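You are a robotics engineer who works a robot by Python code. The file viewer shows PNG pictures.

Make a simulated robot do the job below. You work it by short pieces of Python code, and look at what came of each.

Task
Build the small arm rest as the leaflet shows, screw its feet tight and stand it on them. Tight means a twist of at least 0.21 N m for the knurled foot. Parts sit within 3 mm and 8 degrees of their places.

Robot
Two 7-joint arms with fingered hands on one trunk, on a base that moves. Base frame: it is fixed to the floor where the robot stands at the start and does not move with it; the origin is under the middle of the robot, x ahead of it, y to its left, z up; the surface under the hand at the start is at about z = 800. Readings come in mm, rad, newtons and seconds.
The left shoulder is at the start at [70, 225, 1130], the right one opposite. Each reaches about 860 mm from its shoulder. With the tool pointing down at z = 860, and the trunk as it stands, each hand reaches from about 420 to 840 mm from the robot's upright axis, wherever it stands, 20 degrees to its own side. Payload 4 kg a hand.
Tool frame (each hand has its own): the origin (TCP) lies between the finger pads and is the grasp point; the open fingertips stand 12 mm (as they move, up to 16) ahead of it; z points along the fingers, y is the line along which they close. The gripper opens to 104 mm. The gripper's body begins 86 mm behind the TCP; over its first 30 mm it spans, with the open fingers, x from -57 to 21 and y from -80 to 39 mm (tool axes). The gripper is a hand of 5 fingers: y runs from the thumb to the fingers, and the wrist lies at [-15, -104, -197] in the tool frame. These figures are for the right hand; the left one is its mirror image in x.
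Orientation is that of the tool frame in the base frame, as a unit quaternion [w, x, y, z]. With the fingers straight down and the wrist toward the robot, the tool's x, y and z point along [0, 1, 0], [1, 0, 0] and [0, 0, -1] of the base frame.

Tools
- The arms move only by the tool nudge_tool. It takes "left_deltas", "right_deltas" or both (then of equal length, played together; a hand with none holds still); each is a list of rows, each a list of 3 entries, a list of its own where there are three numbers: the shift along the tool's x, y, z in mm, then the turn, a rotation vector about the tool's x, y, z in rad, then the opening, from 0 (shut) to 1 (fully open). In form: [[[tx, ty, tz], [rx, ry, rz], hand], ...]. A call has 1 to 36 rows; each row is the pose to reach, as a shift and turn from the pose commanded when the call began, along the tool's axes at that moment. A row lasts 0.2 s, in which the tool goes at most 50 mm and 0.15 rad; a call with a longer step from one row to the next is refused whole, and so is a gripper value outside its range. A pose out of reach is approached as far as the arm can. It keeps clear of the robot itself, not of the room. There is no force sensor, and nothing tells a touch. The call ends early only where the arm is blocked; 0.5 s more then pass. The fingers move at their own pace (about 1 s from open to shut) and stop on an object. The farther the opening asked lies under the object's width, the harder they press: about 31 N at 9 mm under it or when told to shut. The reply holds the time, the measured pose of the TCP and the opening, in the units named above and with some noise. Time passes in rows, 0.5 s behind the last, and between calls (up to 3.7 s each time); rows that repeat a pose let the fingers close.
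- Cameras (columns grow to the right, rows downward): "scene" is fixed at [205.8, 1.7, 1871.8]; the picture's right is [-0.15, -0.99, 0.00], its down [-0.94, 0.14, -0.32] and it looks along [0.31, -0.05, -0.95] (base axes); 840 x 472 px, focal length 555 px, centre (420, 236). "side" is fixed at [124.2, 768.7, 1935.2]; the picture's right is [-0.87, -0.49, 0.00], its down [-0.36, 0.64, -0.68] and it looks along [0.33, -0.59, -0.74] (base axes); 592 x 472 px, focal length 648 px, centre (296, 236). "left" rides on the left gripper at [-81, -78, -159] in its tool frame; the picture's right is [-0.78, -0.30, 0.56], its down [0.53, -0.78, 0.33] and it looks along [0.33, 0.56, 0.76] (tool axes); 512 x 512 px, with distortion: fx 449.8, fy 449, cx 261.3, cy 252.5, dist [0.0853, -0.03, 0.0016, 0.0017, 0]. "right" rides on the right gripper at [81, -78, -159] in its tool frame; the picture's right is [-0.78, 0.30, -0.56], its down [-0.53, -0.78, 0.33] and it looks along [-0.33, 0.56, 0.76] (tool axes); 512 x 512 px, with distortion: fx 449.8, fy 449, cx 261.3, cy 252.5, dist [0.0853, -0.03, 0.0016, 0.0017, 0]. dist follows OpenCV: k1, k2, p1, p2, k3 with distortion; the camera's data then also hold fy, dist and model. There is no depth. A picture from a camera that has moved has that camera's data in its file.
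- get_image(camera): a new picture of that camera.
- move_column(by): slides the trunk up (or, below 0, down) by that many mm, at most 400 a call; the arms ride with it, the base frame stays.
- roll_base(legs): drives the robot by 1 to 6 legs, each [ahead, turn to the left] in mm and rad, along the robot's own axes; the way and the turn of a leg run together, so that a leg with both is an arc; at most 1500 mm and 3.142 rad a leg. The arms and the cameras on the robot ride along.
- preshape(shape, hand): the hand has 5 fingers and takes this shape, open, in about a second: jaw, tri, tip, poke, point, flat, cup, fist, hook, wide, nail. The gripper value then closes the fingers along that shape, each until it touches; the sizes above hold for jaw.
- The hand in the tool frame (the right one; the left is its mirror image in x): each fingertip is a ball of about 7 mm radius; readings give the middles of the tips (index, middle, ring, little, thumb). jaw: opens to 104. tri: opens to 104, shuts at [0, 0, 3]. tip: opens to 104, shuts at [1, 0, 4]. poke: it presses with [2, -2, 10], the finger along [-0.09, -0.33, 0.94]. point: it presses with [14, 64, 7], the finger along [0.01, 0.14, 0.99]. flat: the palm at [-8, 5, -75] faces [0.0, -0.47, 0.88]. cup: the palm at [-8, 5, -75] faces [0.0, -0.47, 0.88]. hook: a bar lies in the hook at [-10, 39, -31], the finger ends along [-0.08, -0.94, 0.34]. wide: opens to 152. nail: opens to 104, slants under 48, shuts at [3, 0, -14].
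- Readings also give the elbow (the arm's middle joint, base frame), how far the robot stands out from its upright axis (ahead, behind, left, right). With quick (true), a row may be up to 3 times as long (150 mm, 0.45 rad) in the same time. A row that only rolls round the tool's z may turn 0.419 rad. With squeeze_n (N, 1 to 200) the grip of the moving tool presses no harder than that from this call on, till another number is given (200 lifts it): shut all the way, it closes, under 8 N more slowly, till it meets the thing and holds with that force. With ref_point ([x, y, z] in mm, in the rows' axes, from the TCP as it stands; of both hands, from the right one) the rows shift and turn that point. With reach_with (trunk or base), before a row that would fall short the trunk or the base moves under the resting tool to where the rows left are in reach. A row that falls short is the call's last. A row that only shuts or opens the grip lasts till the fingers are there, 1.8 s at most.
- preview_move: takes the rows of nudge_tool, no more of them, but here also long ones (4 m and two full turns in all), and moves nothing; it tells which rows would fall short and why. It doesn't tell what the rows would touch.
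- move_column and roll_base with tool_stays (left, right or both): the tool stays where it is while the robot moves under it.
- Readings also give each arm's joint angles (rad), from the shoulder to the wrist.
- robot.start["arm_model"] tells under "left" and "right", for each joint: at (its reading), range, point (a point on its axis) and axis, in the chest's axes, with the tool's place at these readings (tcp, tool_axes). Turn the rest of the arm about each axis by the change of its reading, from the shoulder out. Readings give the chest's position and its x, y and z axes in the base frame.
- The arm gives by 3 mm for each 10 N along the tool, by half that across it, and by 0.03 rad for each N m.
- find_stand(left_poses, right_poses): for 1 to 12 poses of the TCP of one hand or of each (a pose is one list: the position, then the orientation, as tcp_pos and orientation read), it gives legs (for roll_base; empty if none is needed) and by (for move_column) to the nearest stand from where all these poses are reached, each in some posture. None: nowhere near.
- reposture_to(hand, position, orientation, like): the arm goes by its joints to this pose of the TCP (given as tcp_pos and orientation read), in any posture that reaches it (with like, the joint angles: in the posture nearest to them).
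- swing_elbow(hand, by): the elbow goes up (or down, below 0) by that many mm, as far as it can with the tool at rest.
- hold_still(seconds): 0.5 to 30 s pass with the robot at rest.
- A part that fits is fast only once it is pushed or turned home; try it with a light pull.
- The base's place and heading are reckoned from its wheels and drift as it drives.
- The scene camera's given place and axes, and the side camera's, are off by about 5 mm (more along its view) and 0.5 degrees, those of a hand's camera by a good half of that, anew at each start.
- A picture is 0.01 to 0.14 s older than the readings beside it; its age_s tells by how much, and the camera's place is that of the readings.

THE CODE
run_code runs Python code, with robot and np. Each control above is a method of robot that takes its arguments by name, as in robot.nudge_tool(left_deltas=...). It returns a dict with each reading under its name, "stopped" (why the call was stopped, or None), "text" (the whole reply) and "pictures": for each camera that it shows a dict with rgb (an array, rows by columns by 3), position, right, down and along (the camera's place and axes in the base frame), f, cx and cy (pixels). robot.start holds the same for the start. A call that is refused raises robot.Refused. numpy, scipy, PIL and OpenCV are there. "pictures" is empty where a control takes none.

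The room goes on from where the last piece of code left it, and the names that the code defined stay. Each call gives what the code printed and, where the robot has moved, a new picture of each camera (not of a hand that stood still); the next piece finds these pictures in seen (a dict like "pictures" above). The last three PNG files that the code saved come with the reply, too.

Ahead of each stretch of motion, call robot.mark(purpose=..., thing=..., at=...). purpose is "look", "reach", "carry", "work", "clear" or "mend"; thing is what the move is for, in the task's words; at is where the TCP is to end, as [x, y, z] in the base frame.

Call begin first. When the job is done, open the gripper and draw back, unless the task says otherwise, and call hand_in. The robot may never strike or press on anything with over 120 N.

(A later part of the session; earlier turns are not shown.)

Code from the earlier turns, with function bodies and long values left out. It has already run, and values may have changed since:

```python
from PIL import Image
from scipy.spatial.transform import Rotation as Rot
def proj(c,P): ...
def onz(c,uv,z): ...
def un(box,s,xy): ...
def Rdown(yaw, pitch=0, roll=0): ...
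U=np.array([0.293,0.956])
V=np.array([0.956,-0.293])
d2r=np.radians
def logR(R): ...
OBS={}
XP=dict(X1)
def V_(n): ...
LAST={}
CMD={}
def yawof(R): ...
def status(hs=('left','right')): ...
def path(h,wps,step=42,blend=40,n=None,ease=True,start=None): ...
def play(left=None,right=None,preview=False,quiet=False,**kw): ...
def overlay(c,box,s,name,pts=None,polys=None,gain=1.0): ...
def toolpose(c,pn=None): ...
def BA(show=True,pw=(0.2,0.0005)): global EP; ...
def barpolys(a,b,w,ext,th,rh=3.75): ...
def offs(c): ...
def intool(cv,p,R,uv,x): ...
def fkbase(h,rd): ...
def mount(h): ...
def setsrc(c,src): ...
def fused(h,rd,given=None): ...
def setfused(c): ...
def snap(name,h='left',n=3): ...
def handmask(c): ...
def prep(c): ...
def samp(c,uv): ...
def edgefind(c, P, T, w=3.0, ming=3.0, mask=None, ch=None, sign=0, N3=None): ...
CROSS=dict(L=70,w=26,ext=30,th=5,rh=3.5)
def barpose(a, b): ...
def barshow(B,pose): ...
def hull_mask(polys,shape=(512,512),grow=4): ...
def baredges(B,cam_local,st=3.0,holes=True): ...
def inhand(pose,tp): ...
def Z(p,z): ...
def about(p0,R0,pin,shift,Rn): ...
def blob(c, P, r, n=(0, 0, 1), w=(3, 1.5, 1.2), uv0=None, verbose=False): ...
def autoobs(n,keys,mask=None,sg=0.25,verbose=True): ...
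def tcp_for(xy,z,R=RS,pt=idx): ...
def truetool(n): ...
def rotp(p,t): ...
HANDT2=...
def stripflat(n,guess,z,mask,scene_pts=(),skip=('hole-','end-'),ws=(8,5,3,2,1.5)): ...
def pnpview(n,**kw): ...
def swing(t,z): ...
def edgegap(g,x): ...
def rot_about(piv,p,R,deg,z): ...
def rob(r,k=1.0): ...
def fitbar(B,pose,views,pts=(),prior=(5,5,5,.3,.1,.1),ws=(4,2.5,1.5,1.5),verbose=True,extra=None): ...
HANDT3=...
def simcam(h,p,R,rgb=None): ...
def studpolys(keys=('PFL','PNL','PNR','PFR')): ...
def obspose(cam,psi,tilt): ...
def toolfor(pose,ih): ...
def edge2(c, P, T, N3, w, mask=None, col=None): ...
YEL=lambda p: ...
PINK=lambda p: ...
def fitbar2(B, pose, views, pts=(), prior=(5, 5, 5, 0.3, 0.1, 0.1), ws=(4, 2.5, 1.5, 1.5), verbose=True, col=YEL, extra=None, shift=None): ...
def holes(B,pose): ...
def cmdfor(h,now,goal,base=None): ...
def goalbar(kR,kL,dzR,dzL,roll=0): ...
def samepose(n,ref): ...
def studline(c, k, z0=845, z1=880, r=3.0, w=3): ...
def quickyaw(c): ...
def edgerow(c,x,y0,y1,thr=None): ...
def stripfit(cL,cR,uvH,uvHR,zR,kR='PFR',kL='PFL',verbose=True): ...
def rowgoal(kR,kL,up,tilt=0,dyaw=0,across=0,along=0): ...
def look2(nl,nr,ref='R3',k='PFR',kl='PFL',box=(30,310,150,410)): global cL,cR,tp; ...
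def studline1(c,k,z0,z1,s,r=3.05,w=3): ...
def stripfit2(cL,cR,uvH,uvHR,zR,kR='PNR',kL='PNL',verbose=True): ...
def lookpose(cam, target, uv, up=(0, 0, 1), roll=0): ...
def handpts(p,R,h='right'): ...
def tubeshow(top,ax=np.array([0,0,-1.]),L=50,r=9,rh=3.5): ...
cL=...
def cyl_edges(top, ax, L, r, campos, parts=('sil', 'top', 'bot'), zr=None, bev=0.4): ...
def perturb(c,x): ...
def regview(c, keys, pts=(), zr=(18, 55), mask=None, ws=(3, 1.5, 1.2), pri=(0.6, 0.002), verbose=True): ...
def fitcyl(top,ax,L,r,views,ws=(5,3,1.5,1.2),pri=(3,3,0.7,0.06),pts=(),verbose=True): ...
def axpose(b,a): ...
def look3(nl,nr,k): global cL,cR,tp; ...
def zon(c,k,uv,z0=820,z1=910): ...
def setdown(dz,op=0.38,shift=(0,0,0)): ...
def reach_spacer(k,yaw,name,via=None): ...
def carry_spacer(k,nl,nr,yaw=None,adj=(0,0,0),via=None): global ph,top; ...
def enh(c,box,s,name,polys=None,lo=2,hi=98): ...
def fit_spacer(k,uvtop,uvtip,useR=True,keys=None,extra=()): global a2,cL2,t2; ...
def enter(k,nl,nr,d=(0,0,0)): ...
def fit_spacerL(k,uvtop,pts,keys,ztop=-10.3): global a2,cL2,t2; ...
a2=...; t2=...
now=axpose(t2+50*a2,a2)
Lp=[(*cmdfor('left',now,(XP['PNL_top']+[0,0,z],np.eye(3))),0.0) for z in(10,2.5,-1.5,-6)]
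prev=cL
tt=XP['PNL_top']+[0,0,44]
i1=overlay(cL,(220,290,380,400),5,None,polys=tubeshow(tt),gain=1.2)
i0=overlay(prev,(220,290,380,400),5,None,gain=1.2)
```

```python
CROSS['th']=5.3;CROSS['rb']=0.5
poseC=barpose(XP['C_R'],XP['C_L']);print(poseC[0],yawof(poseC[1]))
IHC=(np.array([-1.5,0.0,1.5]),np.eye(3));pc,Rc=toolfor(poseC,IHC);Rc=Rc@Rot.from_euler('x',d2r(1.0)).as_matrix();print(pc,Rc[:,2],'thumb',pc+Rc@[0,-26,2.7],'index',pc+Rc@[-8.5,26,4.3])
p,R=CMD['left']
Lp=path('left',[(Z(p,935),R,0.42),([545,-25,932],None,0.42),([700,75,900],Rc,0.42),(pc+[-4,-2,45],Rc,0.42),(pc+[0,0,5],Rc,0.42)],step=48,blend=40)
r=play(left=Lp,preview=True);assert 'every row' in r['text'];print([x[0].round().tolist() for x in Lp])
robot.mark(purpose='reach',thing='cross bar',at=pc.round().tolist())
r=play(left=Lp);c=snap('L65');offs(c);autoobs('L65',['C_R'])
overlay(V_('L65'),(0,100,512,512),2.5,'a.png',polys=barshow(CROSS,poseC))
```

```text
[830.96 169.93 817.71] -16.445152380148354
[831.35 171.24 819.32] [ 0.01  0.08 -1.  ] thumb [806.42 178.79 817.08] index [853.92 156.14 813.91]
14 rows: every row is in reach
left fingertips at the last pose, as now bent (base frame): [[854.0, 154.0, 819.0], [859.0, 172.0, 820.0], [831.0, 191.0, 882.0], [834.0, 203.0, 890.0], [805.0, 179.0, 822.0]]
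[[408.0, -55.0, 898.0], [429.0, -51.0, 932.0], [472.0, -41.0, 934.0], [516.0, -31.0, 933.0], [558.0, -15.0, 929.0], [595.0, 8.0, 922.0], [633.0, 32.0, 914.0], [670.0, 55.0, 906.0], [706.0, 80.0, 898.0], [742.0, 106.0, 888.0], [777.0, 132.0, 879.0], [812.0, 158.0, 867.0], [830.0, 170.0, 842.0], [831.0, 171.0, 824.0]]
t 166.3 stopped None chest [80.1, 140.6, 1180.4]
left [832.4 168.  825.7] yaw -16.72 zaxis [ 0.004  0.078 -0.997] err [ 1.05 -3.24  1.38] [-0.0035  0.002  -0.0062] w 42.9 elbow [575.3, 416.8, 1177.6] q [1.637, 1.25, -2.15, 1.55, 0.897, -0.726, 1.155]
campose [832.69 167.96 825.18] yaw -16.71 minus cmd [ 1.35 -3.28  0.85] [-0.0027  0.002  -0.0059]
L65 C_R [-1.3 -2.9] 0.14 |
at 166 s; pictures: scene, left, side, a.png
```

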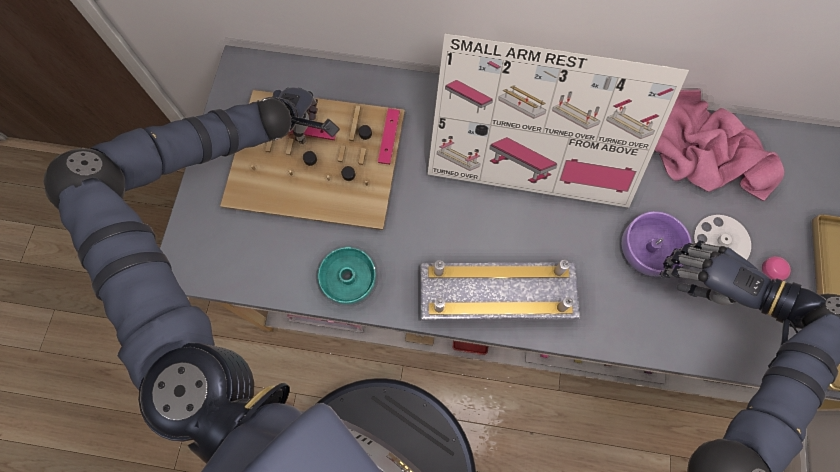

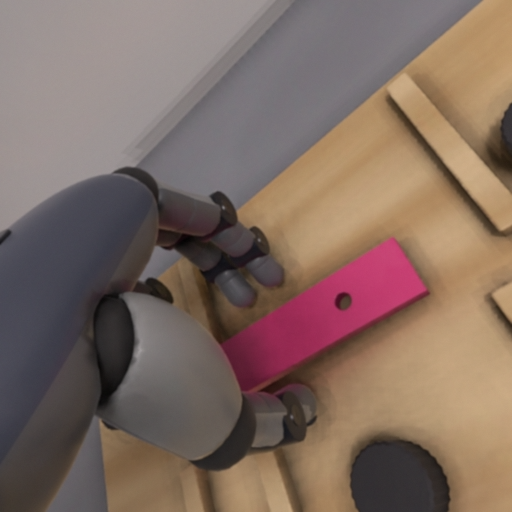

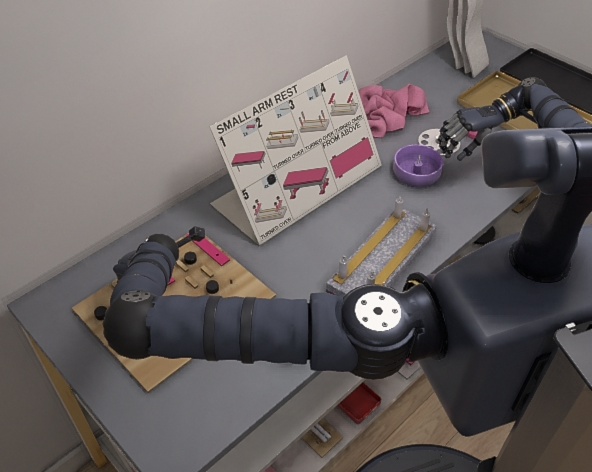

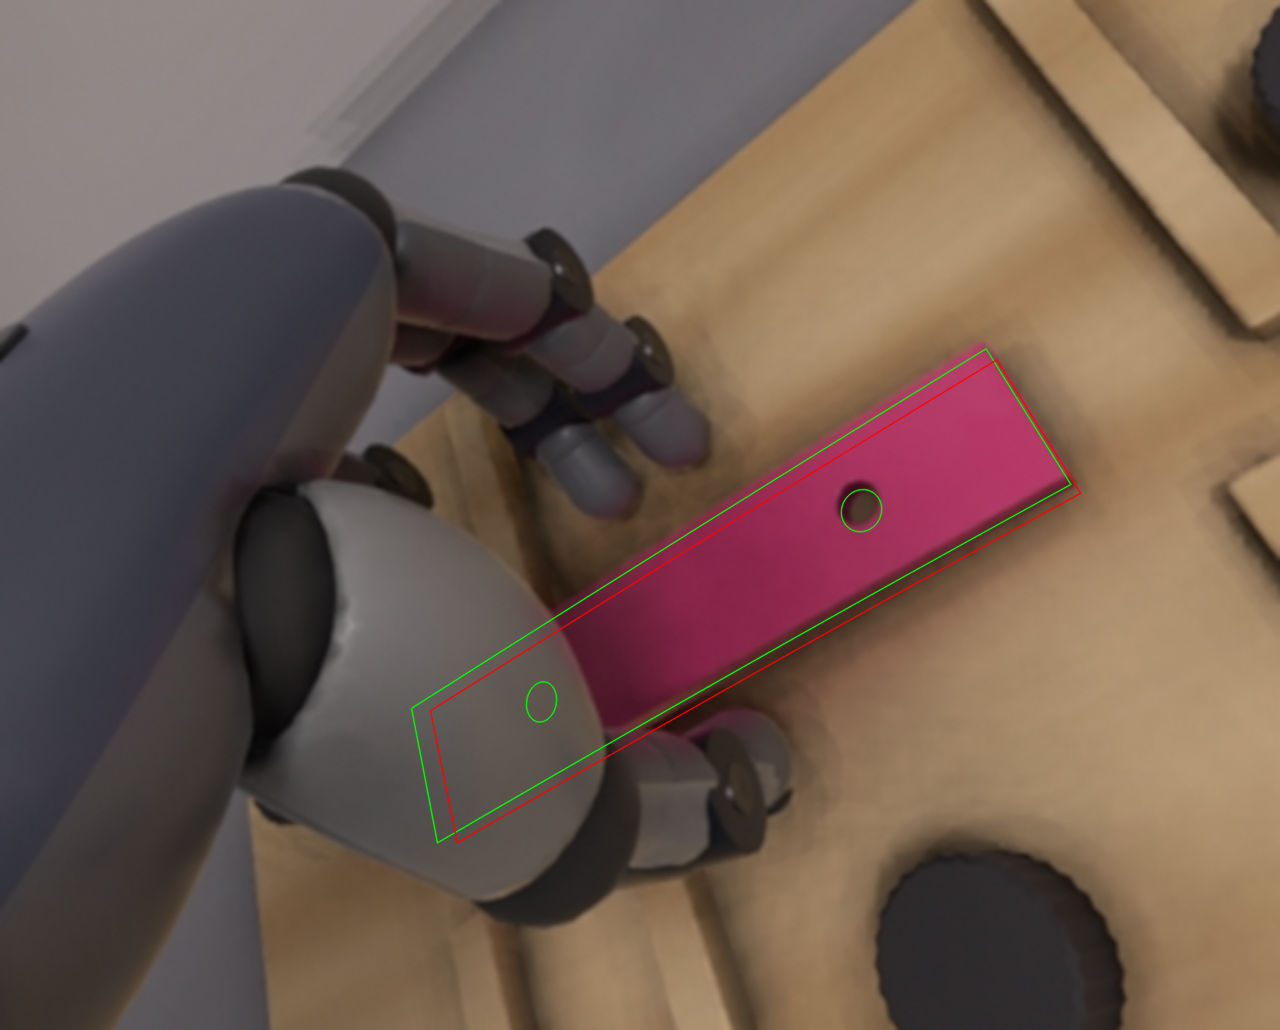

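```python
del OBS['L65']['C_R']
cL=V_('L65');tp=truetool('L65')
pC=fitbar2(CROSS,poseC,[(cL,HANDT2,('end+1','hole+1','side+1'),0.25)],prior=(3,3,0.5,.01,.01,.03),col=PINK,ws=(4,2,1.5));inhand(pC,tp)
pg,Rg=cmdfor('left',tp,toolfor(pC,(np.array([-0.5,0.0,1.2]),np.eye(3))));print(pg,CMD['left'][0])
r=play(left=[(pg+[0,0,0.3],Rg,0.34),(pg+[0,0,0.3],Rg,0.0)],squeeze_n=12)
c=snap('L66');offs(c);print(np.array(LAST['left_fingertips'])[[0,1,4]].tolist())
cL=V_('L66');tp=truetool('L66')
pC2=fitbar2(CROSS,pC,[(cL,HANDT3,('end+1','hole+1'),0.25)],prior=(3,3,1.0,.1,.03,.05),col=PINK,ws=(5,3,2,1.5));IHC=inhand(pC2,tp)
overlay(cL,(180,180,480,430),4,'a.png',polys=barshow(CROSS,pC2))
```

```text
left side-1 20 out 0.03 sd 0.15;   left end-1 15 out -0.03 sd 0.08;   left hole-1 20 out -0.25 sd 0.33;
    moved [0.06 1.3  0.04] [-0.12  0.25 -0.17] sd [0.05 0.14 0.36] [0.56 0.4  0.16] view shift [] []
in hand [ 0.87 -0.79  7.61] deg [-1.15  0.42 -0.52]
[830.97 173.28 818.03] [831.35 171.24 824.32]
t 167.6 stopped None chest [79.5, 140.5, 1180.5]
left [833.7 170.9 821.9] yaw -16.22 zaxis [ 0.034  0.078 -0.996] err [ 2.73 -2.38  3.57] [-0.0047 -0.0063 -0.0048] w 21.8 elbow [575.0, 416.1, 1174.2] q [1.616, 1.257, -2.145, 1.567, 0.819, -0.724, 1.225]
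campose [832.88 170.42 821.81] yaw -16.25 minus cmd [ 1.9  -2.86  3.48] [-0.0057 -0.0063 -0.0053]
[[-9.0, 18.8, 3.9], [8.3, 17.5, 5.4], [-0.5, -21.2, 2.8]]
   left side-1 19 out 0.09 sd 0.17;   left side+1 15 out -0.01 sd 0.06;   left end-1 15 out -0.04 sd 0.14;   left hole-1 20 out -0.29 sd 0.52;
    moved [0.56 0.16 0.04] [-1.75 -0.17 -1.36] sd [0.06 0.22 0.5 ] [0.54 0.49 0.22] view shift [] []
in hand [-0.73 -0.3   4.08] deg [-1.25 -0.12 -1.28]
at 168 s; pictures: scene, left, side, a.png
```

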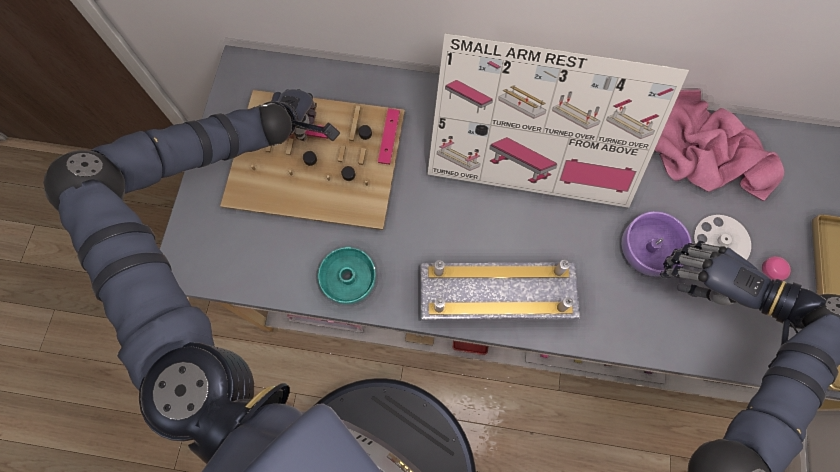

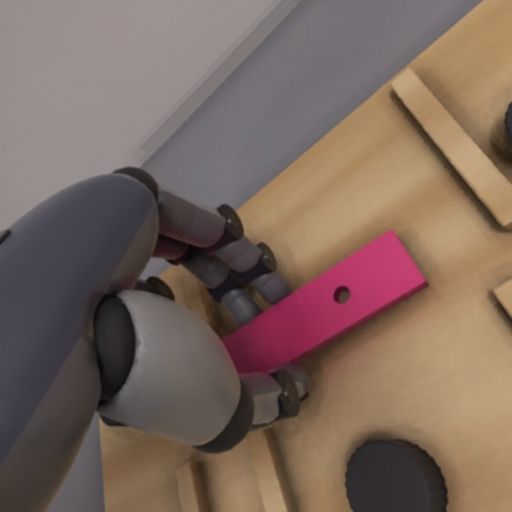

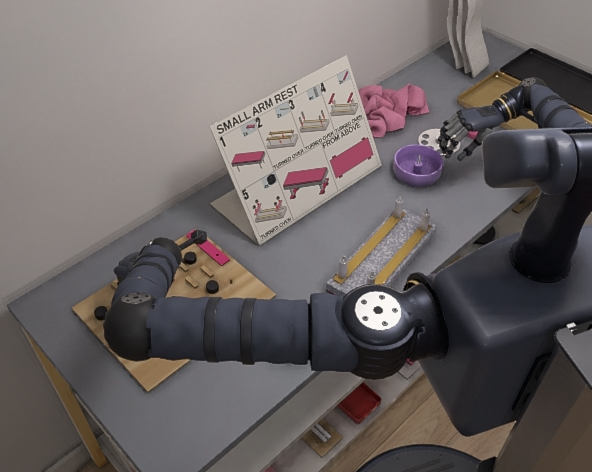

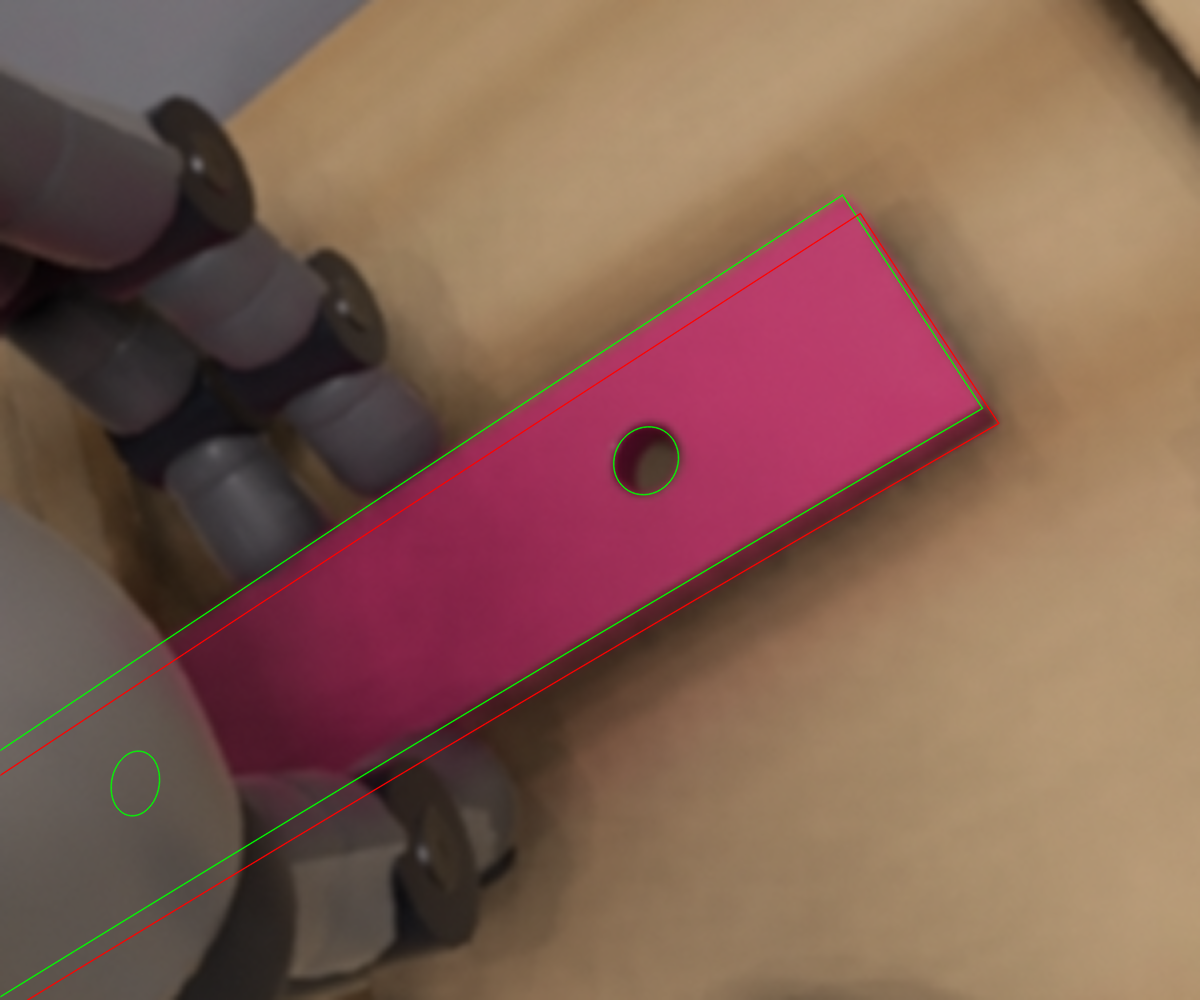

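```python
robot.mark(purpose='carry',thing='cross bar',at=[442,-60,893])
p,R=CMD['left']
r=play(left=[(p+[0.5,0,9],R,0.0),(p+[0.5,0,20],R,0.0)])
c=snap('L67');offs(c);print(np.array(LAST['left_fingertips'])[[0,1,4]].tolist())
cL=V_('L67');tp=truetool('L67');g=(tp[0]+tp[1]@IHC[0],tp[1]@IHC[1])
pC3=fitbar2(CROSS,g,[(cL,HANDT3,('end+1','hole+1'),0.25)],prior=(3,3,2.0,.2,.1,.1),col=PINK,ws=(6,3,2,1.5));IHC3=inhand(pC3,tp)
overlay(cL,(180,180,480,430),4,'a.png',polys=barshow(CROSS,pC3))
```

```text
t 168.5 stopped None chest [80.0, 140.6, 1180.4]
left [831.4 172.8 838.4] yaw -16.30 zaxis [ 0.03   0.08  -0.996] err [-0.07 -0.48  0.07] [-0.0027 -0.0023 -0.0062] w 20.2 elbow [568.6, 422.9, 1177.6] q [1.653, 1.285, -2.128, 1.597, 0.857, -0.766, 1.168]
campose [831.56 171.94 838.43] yaw -16.26 minus cmd [ 0.09 -1.34  0.1 ] [-0.0027 -0.002  -0.0056]
[[-8.7, 16.1, 4.5], [8.2, 16.7, 3.9], [-0.9, -18.6, 2.6]]
   left side-1 18 out 0.01 sd 0.28;   left side+1 15 out 0.00 sd 0.19;   left end-1 15 out 0.01 sd 0.09;   left hole-1 7 out 0.09 sd 1.42;
    moved [ 0.59  1.34 -0.33] [14.09 -3.17  4.1 ] sd [0.06 0.2  0.46] [0.36 0.37 0.2 ] view shift [] []
in hand [-0.1   1.02  3.72] deg [12.8  -3.4   2.87]
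at 168 s; pictures: scene, left, side, a.png
```

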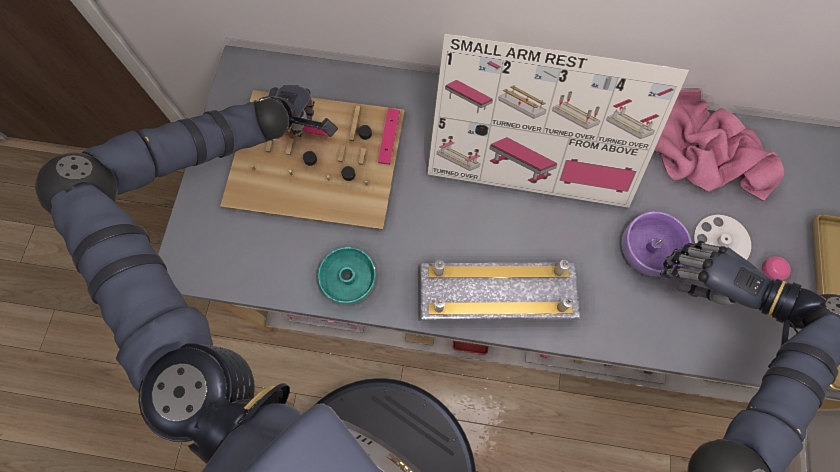

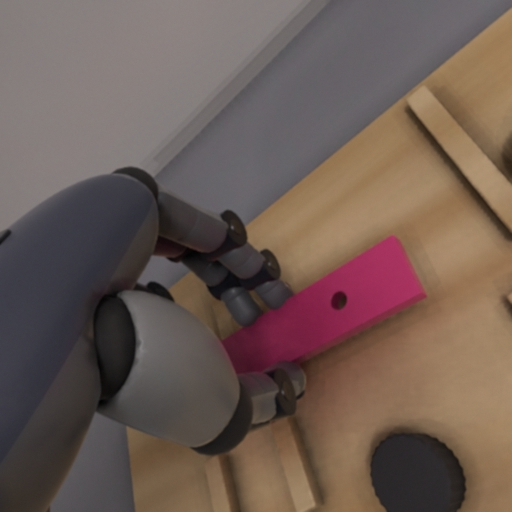

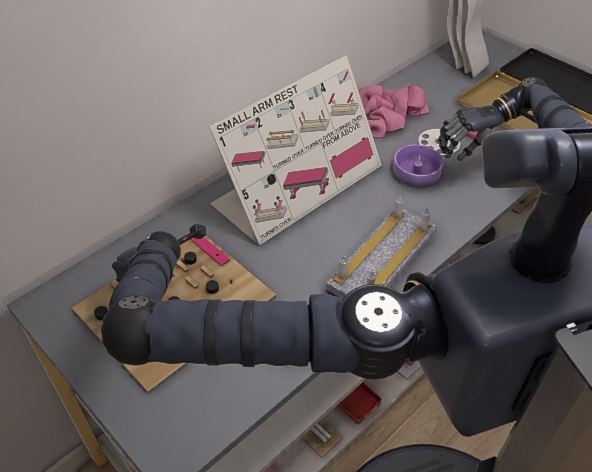

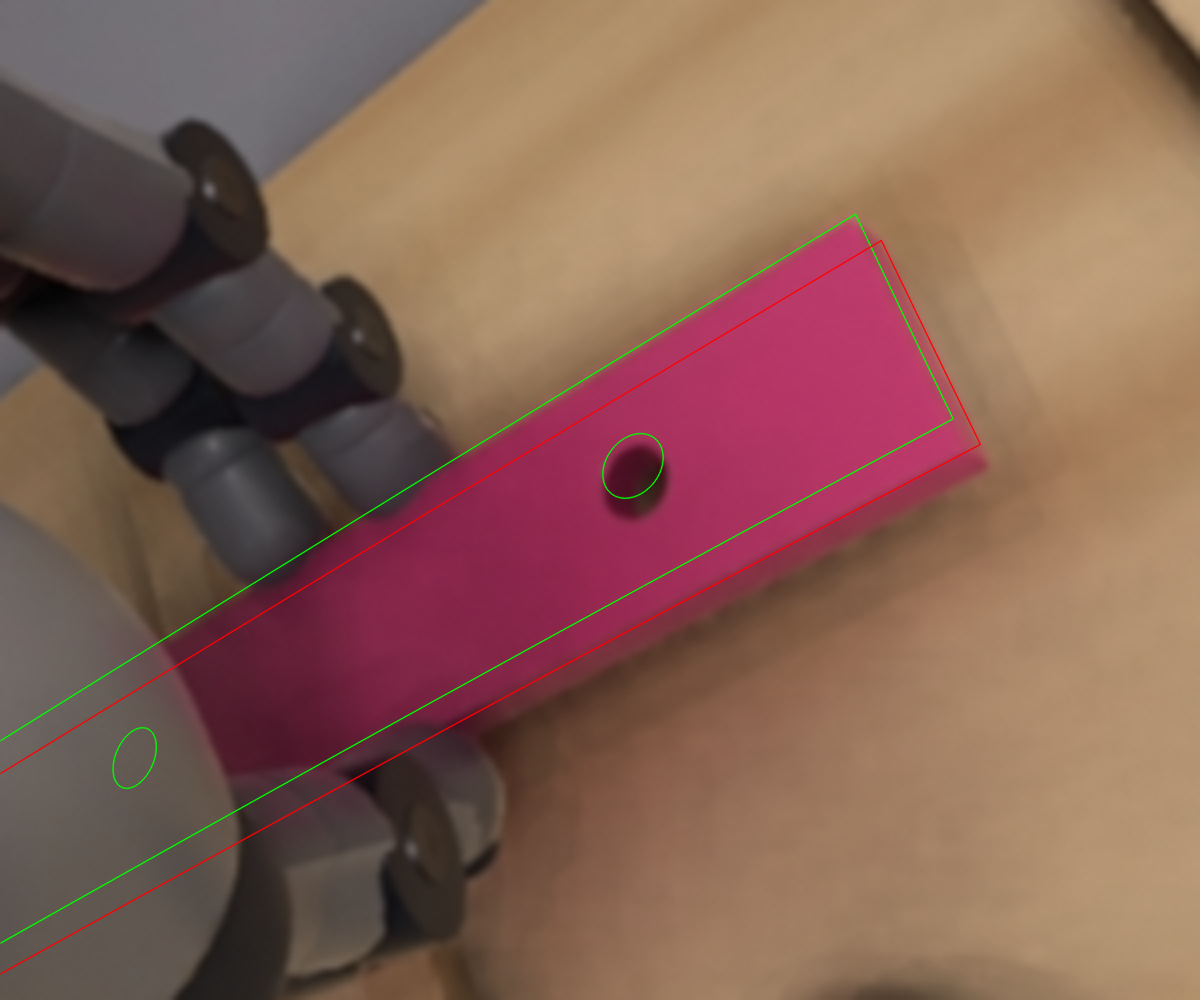

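```python
uvh=un((180,180),4,(636,481))
for roll in(-25,-15):
    g=(tp[0]+tp[1]@[0,-1,5],tp[1]@Rot.from_euler('xz',[d2r(roll),d2r(2)]).as_matrix())
    pC3=fitbar2(CROSS,g,[(cL,HANDT3,('end+1','hole'),0.25)],pts=[(cL,[-35,0,0],uvh,0.3)],prior=(3,3,3.0,.2,.1,.1),col=PINK,ws=(8,5,3,2,1.5));IHC3=inhand(pC3,tp)
overlay(cL,(180,180,480,430),4,'a.png',polys=barshow(CROSS,pC3))
```

```text
left side-1 19 out 0.04 sd 0.09;   left side+1 15 out -0.02 sd 0.04;   left end-1 15 out -0.01 sd 0.06;
    pt left [-35, 0, 0] [-0.07 -0.64]
    moved [-0.65  0.69 -0.86] [27.21 -8.2   0.8 ] sd [0.09 0.07 0.72] [0.66 0.52 0.12] view shift [] []
in hand [-0.65 -0.76  3.93] deg [ 2.39 -7.72  4.53]
   left side-1 19 out 0.04 sd 0.09;   left side+1 15 out -0.02 sd 0.04;   left end-1 15 out -0.01 sd 0.06;
    pt left [-35, 0, 0] [-0.06 -0.64]
    moved [-0.65  0.52 -0.99] [17.26 -8.05  1.5 ] sd [0.09 0.1  0.72] [0.65 0.5  0.15] view shift [] []
in hand [-0.66 -0.77  3.91] deg [ 2.42 -7.71  4.53]
at 168 s; pictures: a.png
```

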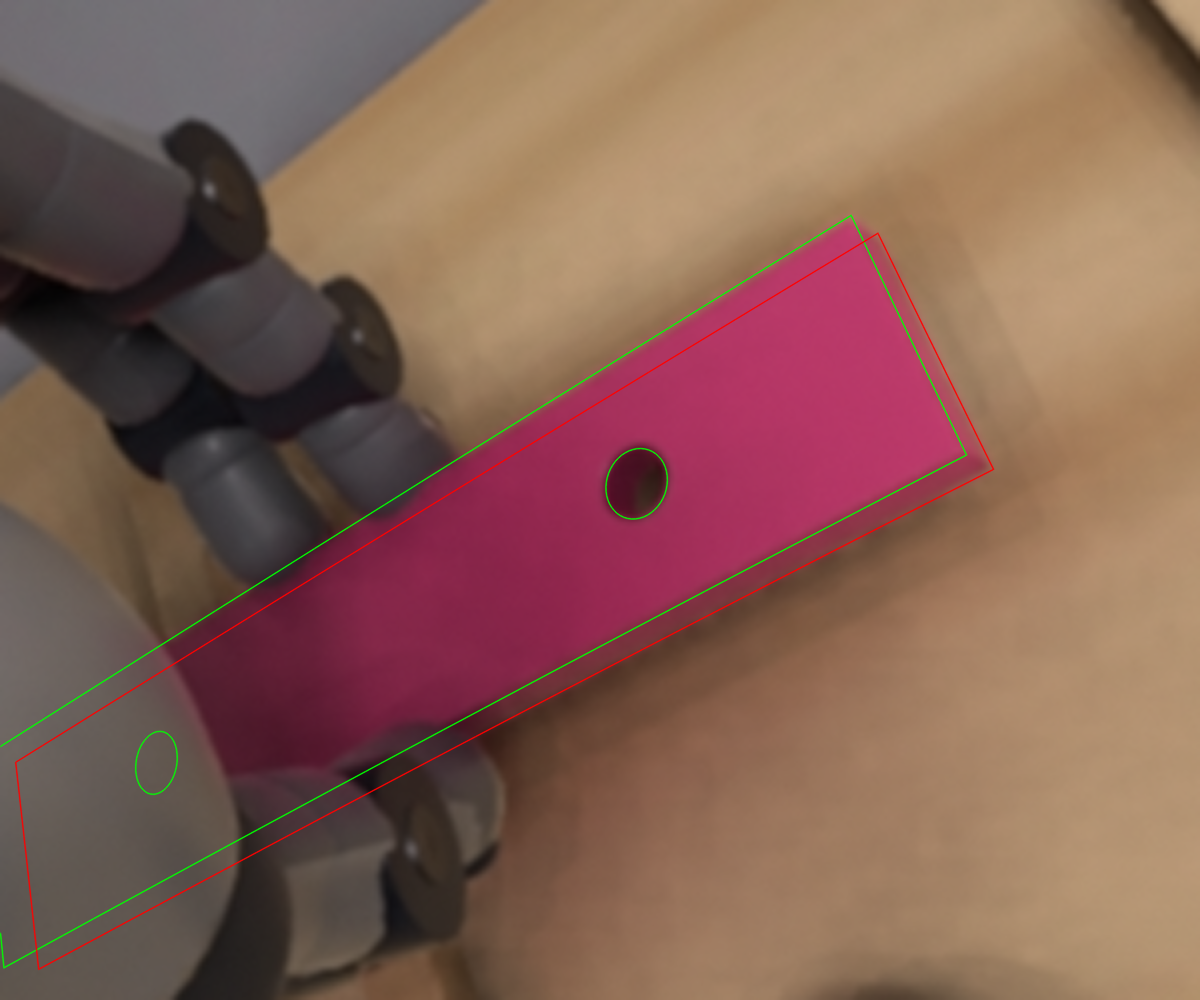

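```python
def crossgoal(kN,kF,up,tilt=0,dyaw=0,across=0,along=0): return rowgoal(kN,kF,up,tilt,dyaw,across,along)
hov=crossgoal('PNL','PFL',24,0,0,0,0);pl,Rl=toolfor(hov,IHC3);print(pl,yawof(Rl),Rl[:,2])
p,R=CMD['left']
Lp=path('left',[(p+[-15,-12,22],None,0.0),([690,55,868],Rot.from_rotvec(logR(Rl@R.T)*0.5).as_matrix()@R,0.0),([560,-40,925],Rl,0.0),(pl,Rl,0.0)],step=42,blend=40)
print([(x[0].round().tolist(),round(yawof(x[1]))) for x in Lp]);r=play(left=Lp,preview=True)
```

```text
[442.23 -60.58 927.18] -93.22965763865724 [ 0.13 -0.05 -0.99]
[([820.0, 164.0, 854.0], -16), ([794.0, 143.0, 861.0], -23), ([772.0, 124.0, 863.0], -29), ([750.0, 105.0, 864.0], -36), ([728.0, 87.0, 866.0], -43), ([706.0, 68.0, 868.0], -50), ([683.0, 51.0, 873.0], -56), ([661.0, 34.0, 881.0], -63), ([638.0, 17.0, 891.0], -70), ([615.0, 1.0, 901.0], -77), ([593.0, -16.0, 911.0], -83), ([564.0, -33.0, 920.0], -90), ([527.0, -46.0, 926.0], -93), ([489.0, -52.0, 926.0], -93), ([458.0, -58.0, 927.0], -93), ([442.0, -61.0, 927.0], -93)]
16 rows: every row is in reach
left fingertips at the last pose, as now bent (base frame): [[433.0, -77.0, 923.0], [450.0, -79.0, 925.0], [460.0, -52.0, 989.0], [470.0, -51.0, 996.0], [444.0, -42.0, 923.0]]
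at 168 s; pictures: scene, side
```

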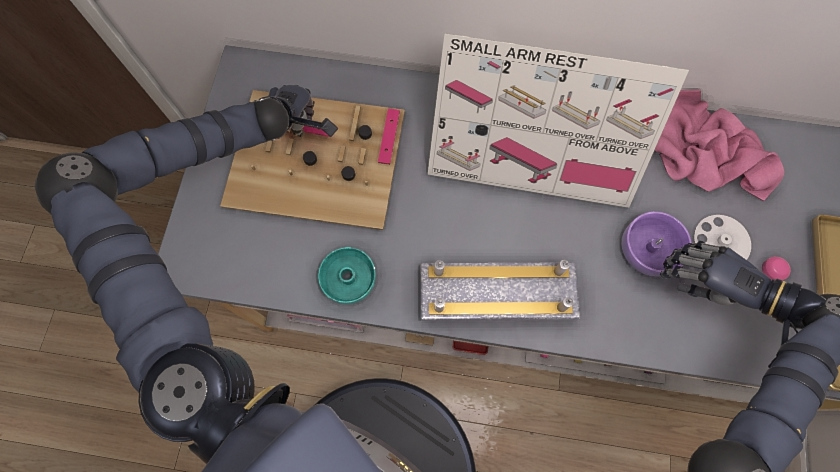

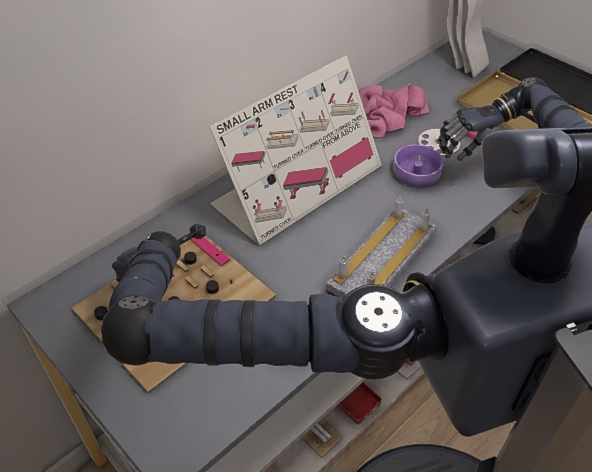

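```python
def fitC(name,ih,skip=('end+1','hole+1'),ws=(8,5,3,2,1.5),box=(180,180,480,430)):
    global cL,tp
    cL=V_(name);tp=truetool(name);g=(tp[0]+tp[1]@ih[0],tp[1]@ih[1])
    ps=fitbar2(CROSS,g,[(cL,HANDT3,skip+('hole',),0.25)],prior=(3,3,2.0,.06,.1,.1),col=PINK,ws=ws,verbose=False)
    uv,q=blob(cL,ps[0]+ps[1]@[-35,0,0],3.5,n=-ps[1][:,2])
    ps=fitbar2(CROSS,ps,[(cL,HANDT3,skip+('hole',),0.25)],pts=[(cL,[-35,0,0],uv,0.25)],prior=(3,3,2.0,.1,.1,.1),col=PINK,ws=(2,1.5));ih=inhand(ps,tp)
    overlay(cL,box,4,'a.png',polys=barshow(CROSS,ps));return ps,ih
r=play(left=Lp[:6]);c=snap('L68');offs(c);print(np.array(LAST['left_fingertips'])[[0,1,4]].tolist())
pC4,IHC4=fitC('L68',IHC3)
```

```text
t 170.2 stopped None chest [80.2, 141.9, 1181.6]
left [705.8  66.6 868.7] yaw -49.80 zaxis [ 0.092  0.04  -0.995] err [ 0.04 -1.84  0.98] [-0.0009  0.0034 -0.0013] w 19.0 elbow [566.1, 425.3, 1188.8] q [1.712, 1.288, -2.131, 1.97, 0.787, -0.71, 0.923]
campose [705.52  66.81 867.88] yaw -49.86 minus cmd [-0.24 -1.63  0.15] [-0.001   0.002  -0.0024]
[[-10.1, 15.0, 5.4], [9.0, 16.1, 2.8], [-0.1, -21.0, 3.6]]
   left side-1 8 out 0.22 sd 0.16;   left side+1 15 out -0.01 sd 0.07;   left end-1 15 out 0.00 sd 0.12;
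    pt left [-35, 0, 0] [-0.13 -0.53]
    moved [-0.95 -3.25 -1.66] [-8.22 -3.04  1.78] sd [0.1  0.37 0.53] [0.56 0.44 0.26] view shift [] []
in hand [-0.73 -1.25  4.56] deg [ 3.37 -7.49  3.52]
at 170 s; pictures: scene, left, side, a.png
```

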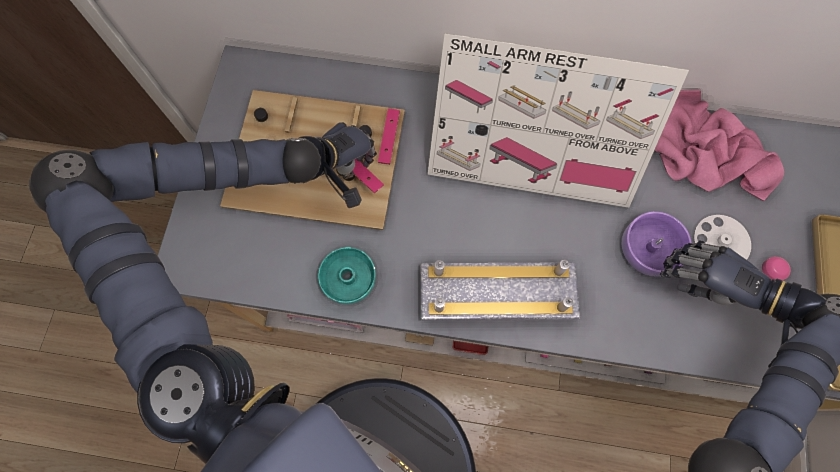

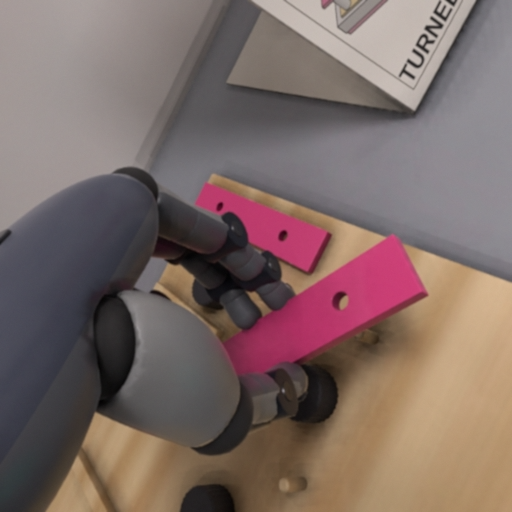

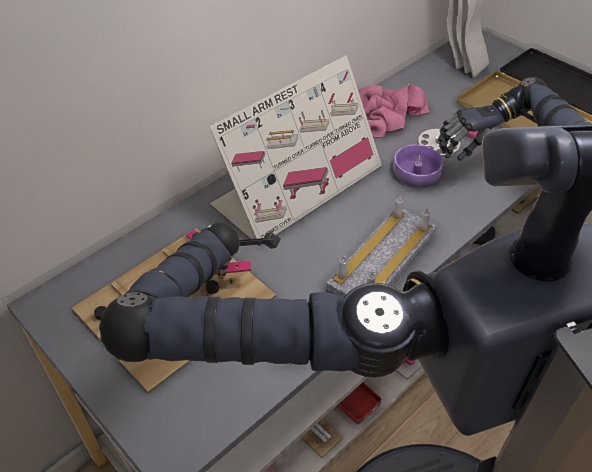

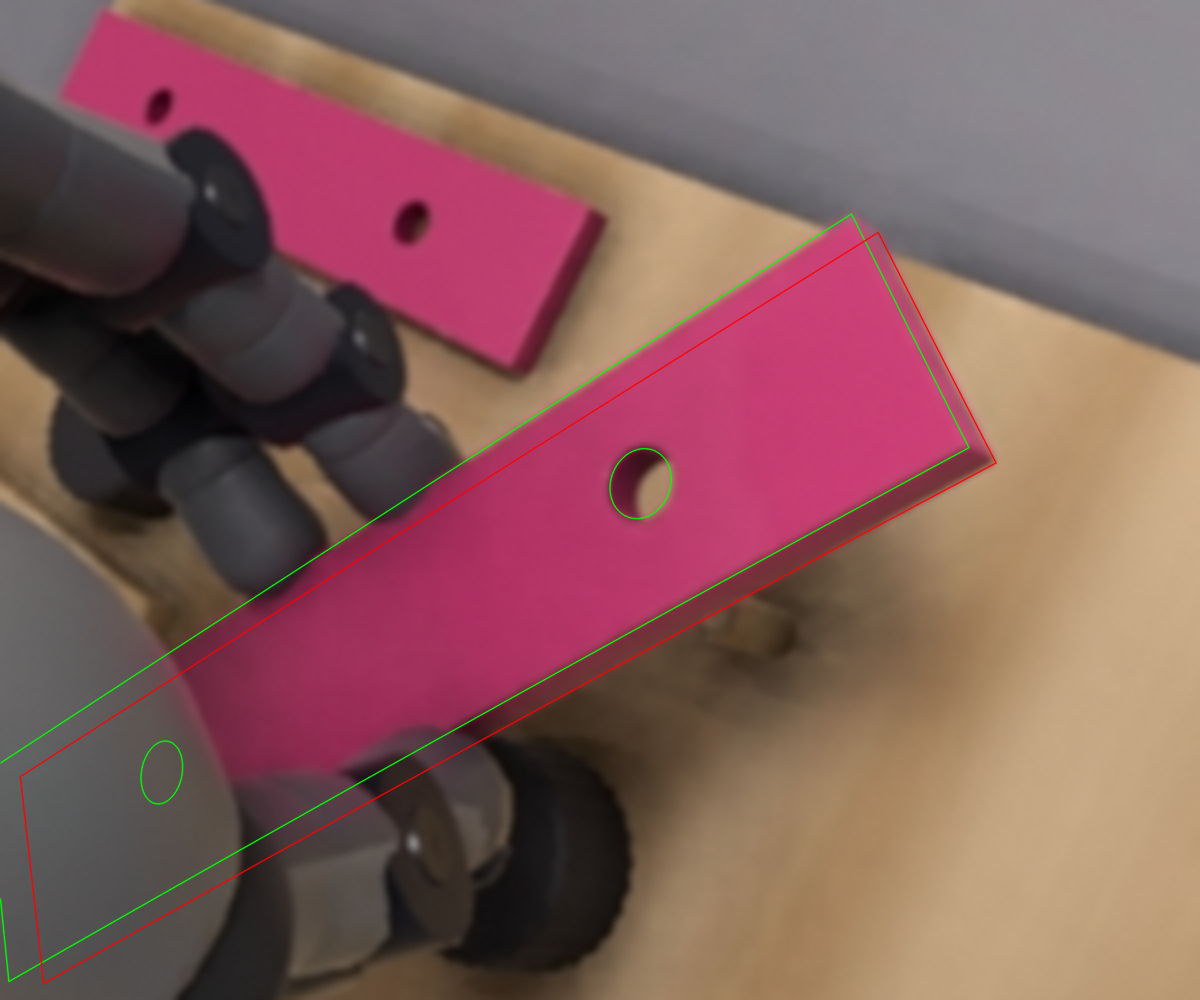

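```python
overlay(V_('L55'),(280,0,512,200),5,'a.png');overlay(V_('L61'),(250,60,430,280),4.5,'b.png')
overlay(V_('scene39'),(230,80,420,200),6,'c.png')
```

```text
at 170 s; pictures: a.png, b.png, c.png
```

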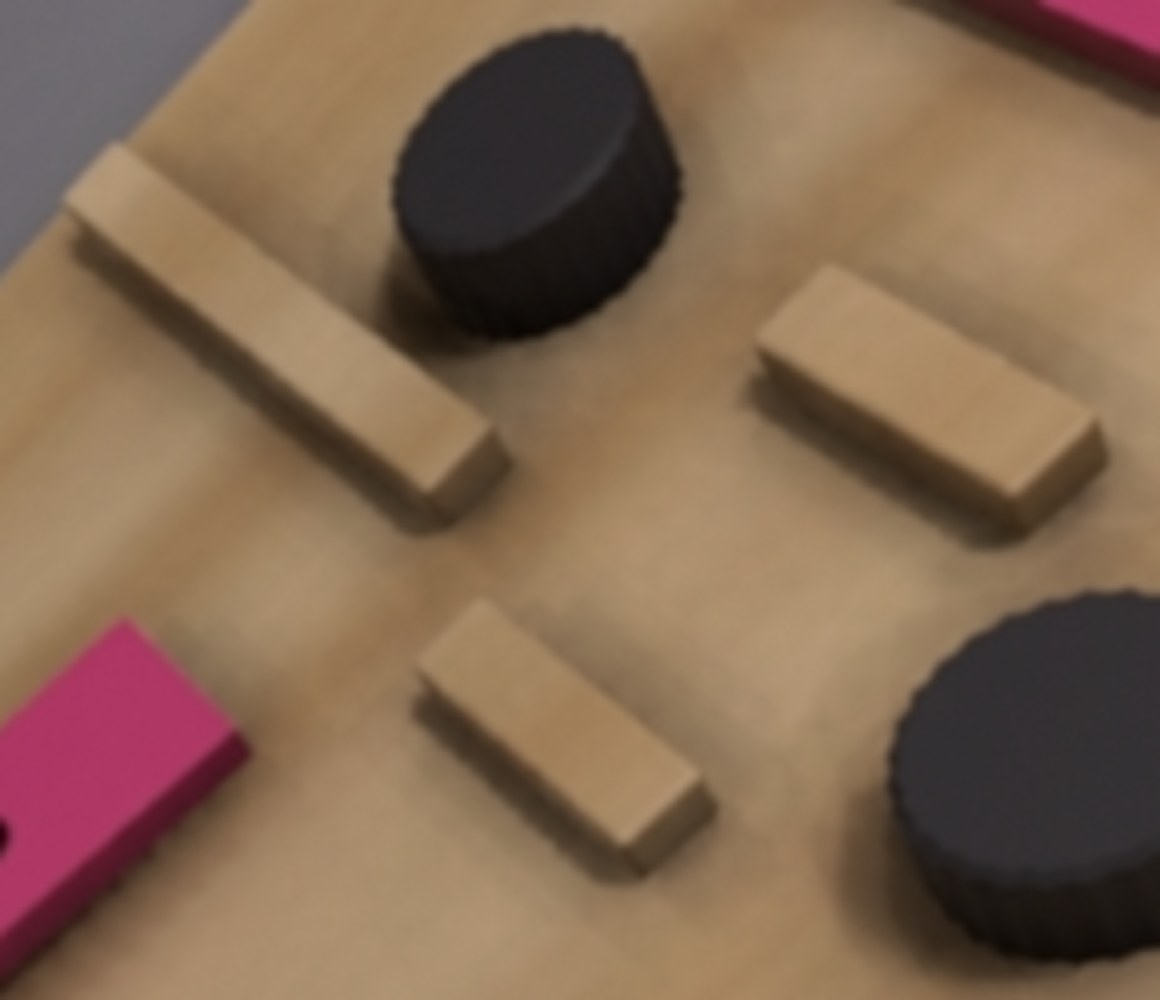

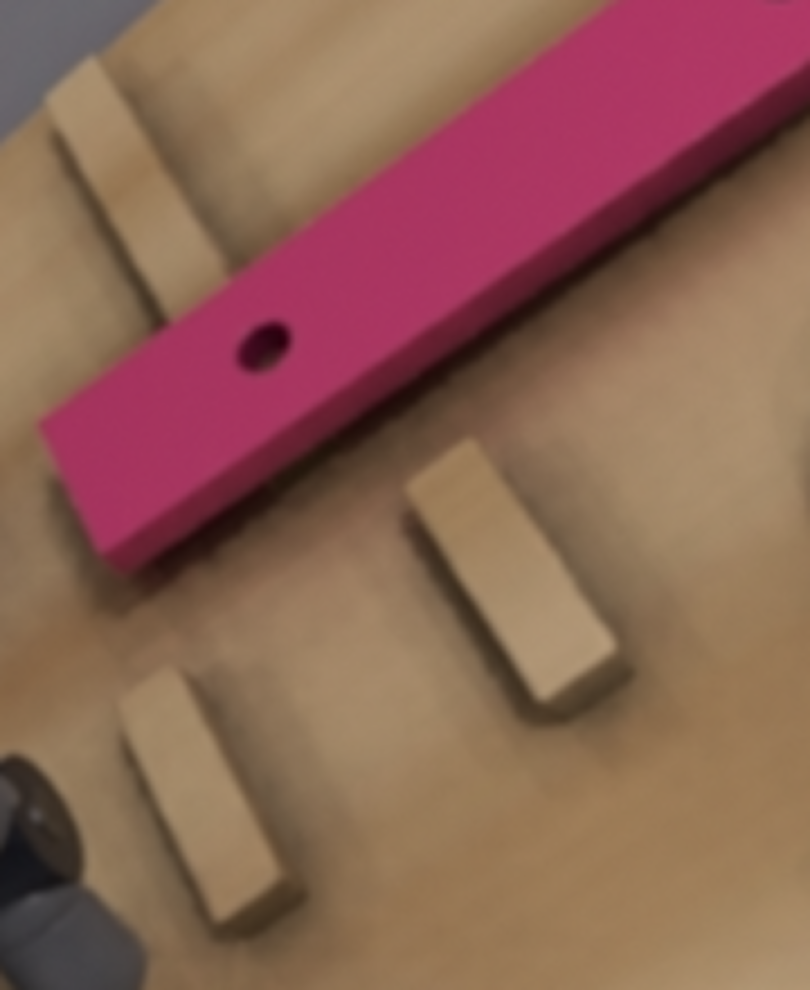

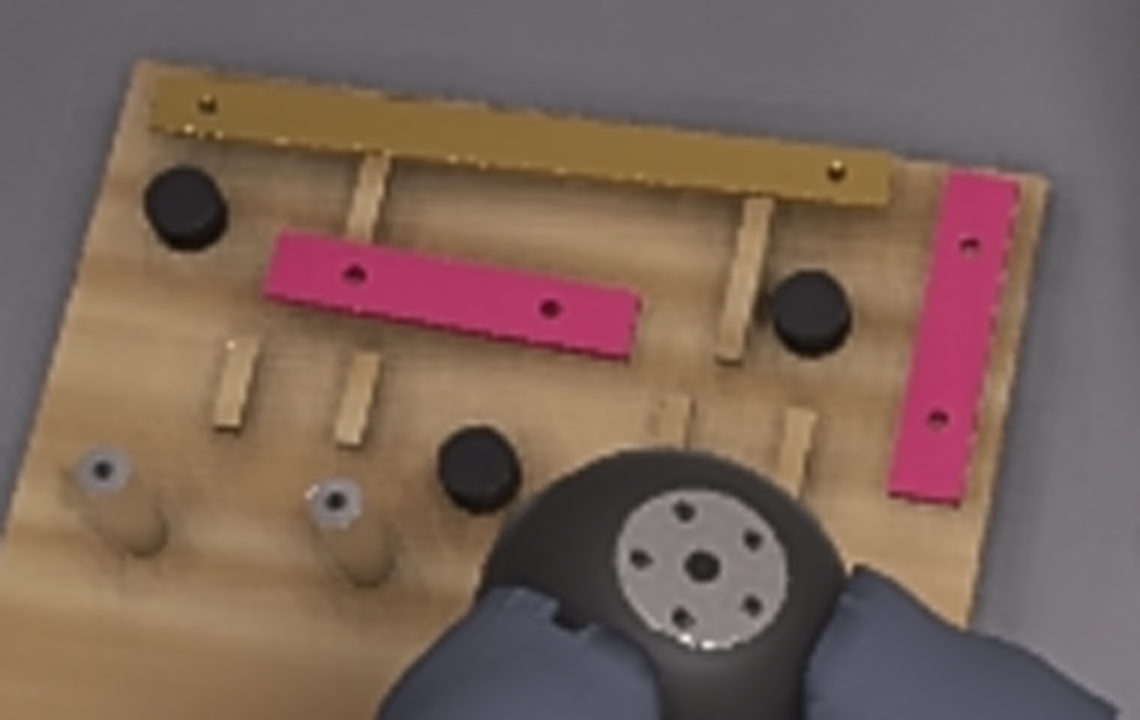

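```python
U3=np.r_[U[:2],0];V3=np.r_[V[:2],0]
uvz=lambda P:np.array([P@U3,P@V3,P[2]]).round(1)
def corners(n,org,s,pts,z=813.3): return [onz(V_(n),un(org,s,p),z) for p in pts]
REST={'Lr':corners('L55',(280,0),5,[(65,200),(120,143),(495,425),(425,490)]),
'r4':corners('L55',(280,0),5,[(757,342),(830,263),(1098,412),(1008,497)]),
'r3':corners('L55',(280,0),5,[(418,665),(483,597),(700,772),(622,848)]),
'r2':corners('L61',(250,60),4.5,[(405,487),(471,438),(617,648),(540,705)]),
'r1':corners('L61',(250,60),4.5,[(120,705),(172,665),(287,872),(222,928)])}
for k,v in REST.items():print(k,[uvz(p)[:2].tolist() for p in v])
for k in('F1','F2','F3','F4','S1','S2','S3','S4','D_F','D_N','T_NR','T_FR','T_FL','C_L','C_R'):print(k,uvz(XP[k]))
c=V_('L55');t=REST['r4'][3];zs=np.arange(800,813,.05);e=[np.linalg.norm(proj(c,Z(t,z))[0]-un((280,0),5,(1022,538))) for z in zs];print('rest foot z',zs[np.argmin(e)],min(e))
print(uvz(CMD['left'][0]))
```

```text
Lr [[310.2, 819.6], [300.7, 819.2], [299.7, 736.4], [309.1, 736.7]]
r4 [[279.0, 719.4], [269.5, 720.4], [268.9, 685.6], [278.6, 685.1]]
r3 [[322.8, 719.0], [313.5, 719.7], [313.0, 684.7], [322.7, 684.1]]
r2 [[435.9, 718.7], [426.7, 718.8], [425.9, 683.5], [435.8, 682.9]]
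r1 [[479.5, 717.5], [471.1, 717.8], [469.5, 683.1], [479.4, 681.7]]
F1 [507.6 762.2 823. ]
F2 [381.1 677.5 823. ]
F3 [294.6 656.9 823. ]
F4 [278.9 756.1 823. ]
S1 [494.2 639.5 856.7]
S2 [414.2 641.2 856.7]
S3 [334.2 642.4 856.7]
S4 [254.2 643.4 856.7]
D_F [228.7 795.3 812.5]
D_N [227.8 725.3 812.5]
T_NR [203.1 552.5 806.2]
T_FR [207.  831.2 806.2]
T_FL [545.6 825.7 806.2]
C_L [440.8 744.2 820.5]
C_R [371.  745.  814.9]
rest foot z 806.7999999999938 0.14332114692078124
[272.2 654.7 867.7]
at 170 s; pictures: none, as the robot has not moved
```

```python
ZT=806.8;ZTAB=798.6
def uvp(u,v,z): return Z(u*U3+v*V3,z)
def flatpose(P,yaw,tilt=0): return np.array(P,float),Rdown(d2r(yaw),0,d2r(tilt))
gl=flatpose(uvp(184.5,595,ZT+5.3-0.6),-23,2.0);print(holes(CROSS,gl))
pg,Rg=toolfor(gl,IHC4);print(pg,yawof(Rg),Rg[:,2])
robot.mark(purpose='mend',thing='cross bar',at=pg.round().tolist())
Lp=path('left',[(pg+[6,5,32],Rg,0.0),(pg,Rg,0.0)],step=38,blend=25)
r=play(left=Lp+[(pg,Rg,0.0),(pg,Rg,0.38)])
c=snap('L69');offs(c);print(np.array(LAST['left_fingertips'])[[0,1,4]].tolist())
cL=V_('L69');tp=truetool('L69')
g=flatpose(uvp(184.5,595,ZTAB+11.6),-23,5.6)
overlay(cL,(100,140,480,470),3,'a.png',polys=barshow(CROSS,g))
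```

```text
(array([636.55,  34.25, 812.72]), array([609.21, -30.15, 810.28]))
[623.77   1.7  816.19] -19.836018071645245 [ 0.12  0.13 -0.98]
t 173.2 stopped None chest [80.9, 143.3, 1185.1]
left [624.6   0.7 816.8] yaw -19.91 zaxis [ 0.113  0.133 -0.985] err [ 0.83 -1.    0.61] [ 0.0016  0.0024 -0.0013] w 39.0 elbow [606.6, 280.2, 1146.4] q [1.457, 0.824, -2.042, 2.018, 0.536, -1.412, 1.838]
campose [624.6    1.76 816.79] yaw -19.99 minus cmd [0.83 0.06 0.6 ] [ 0.      0.0022 -0.0027]
[[-8.5, 26.9, 3.9], [9.6, 27.5, 4.0], [-0.4, -27.1, 3.7]]
at 173 s; pictures: scene, left, side, a.png
```

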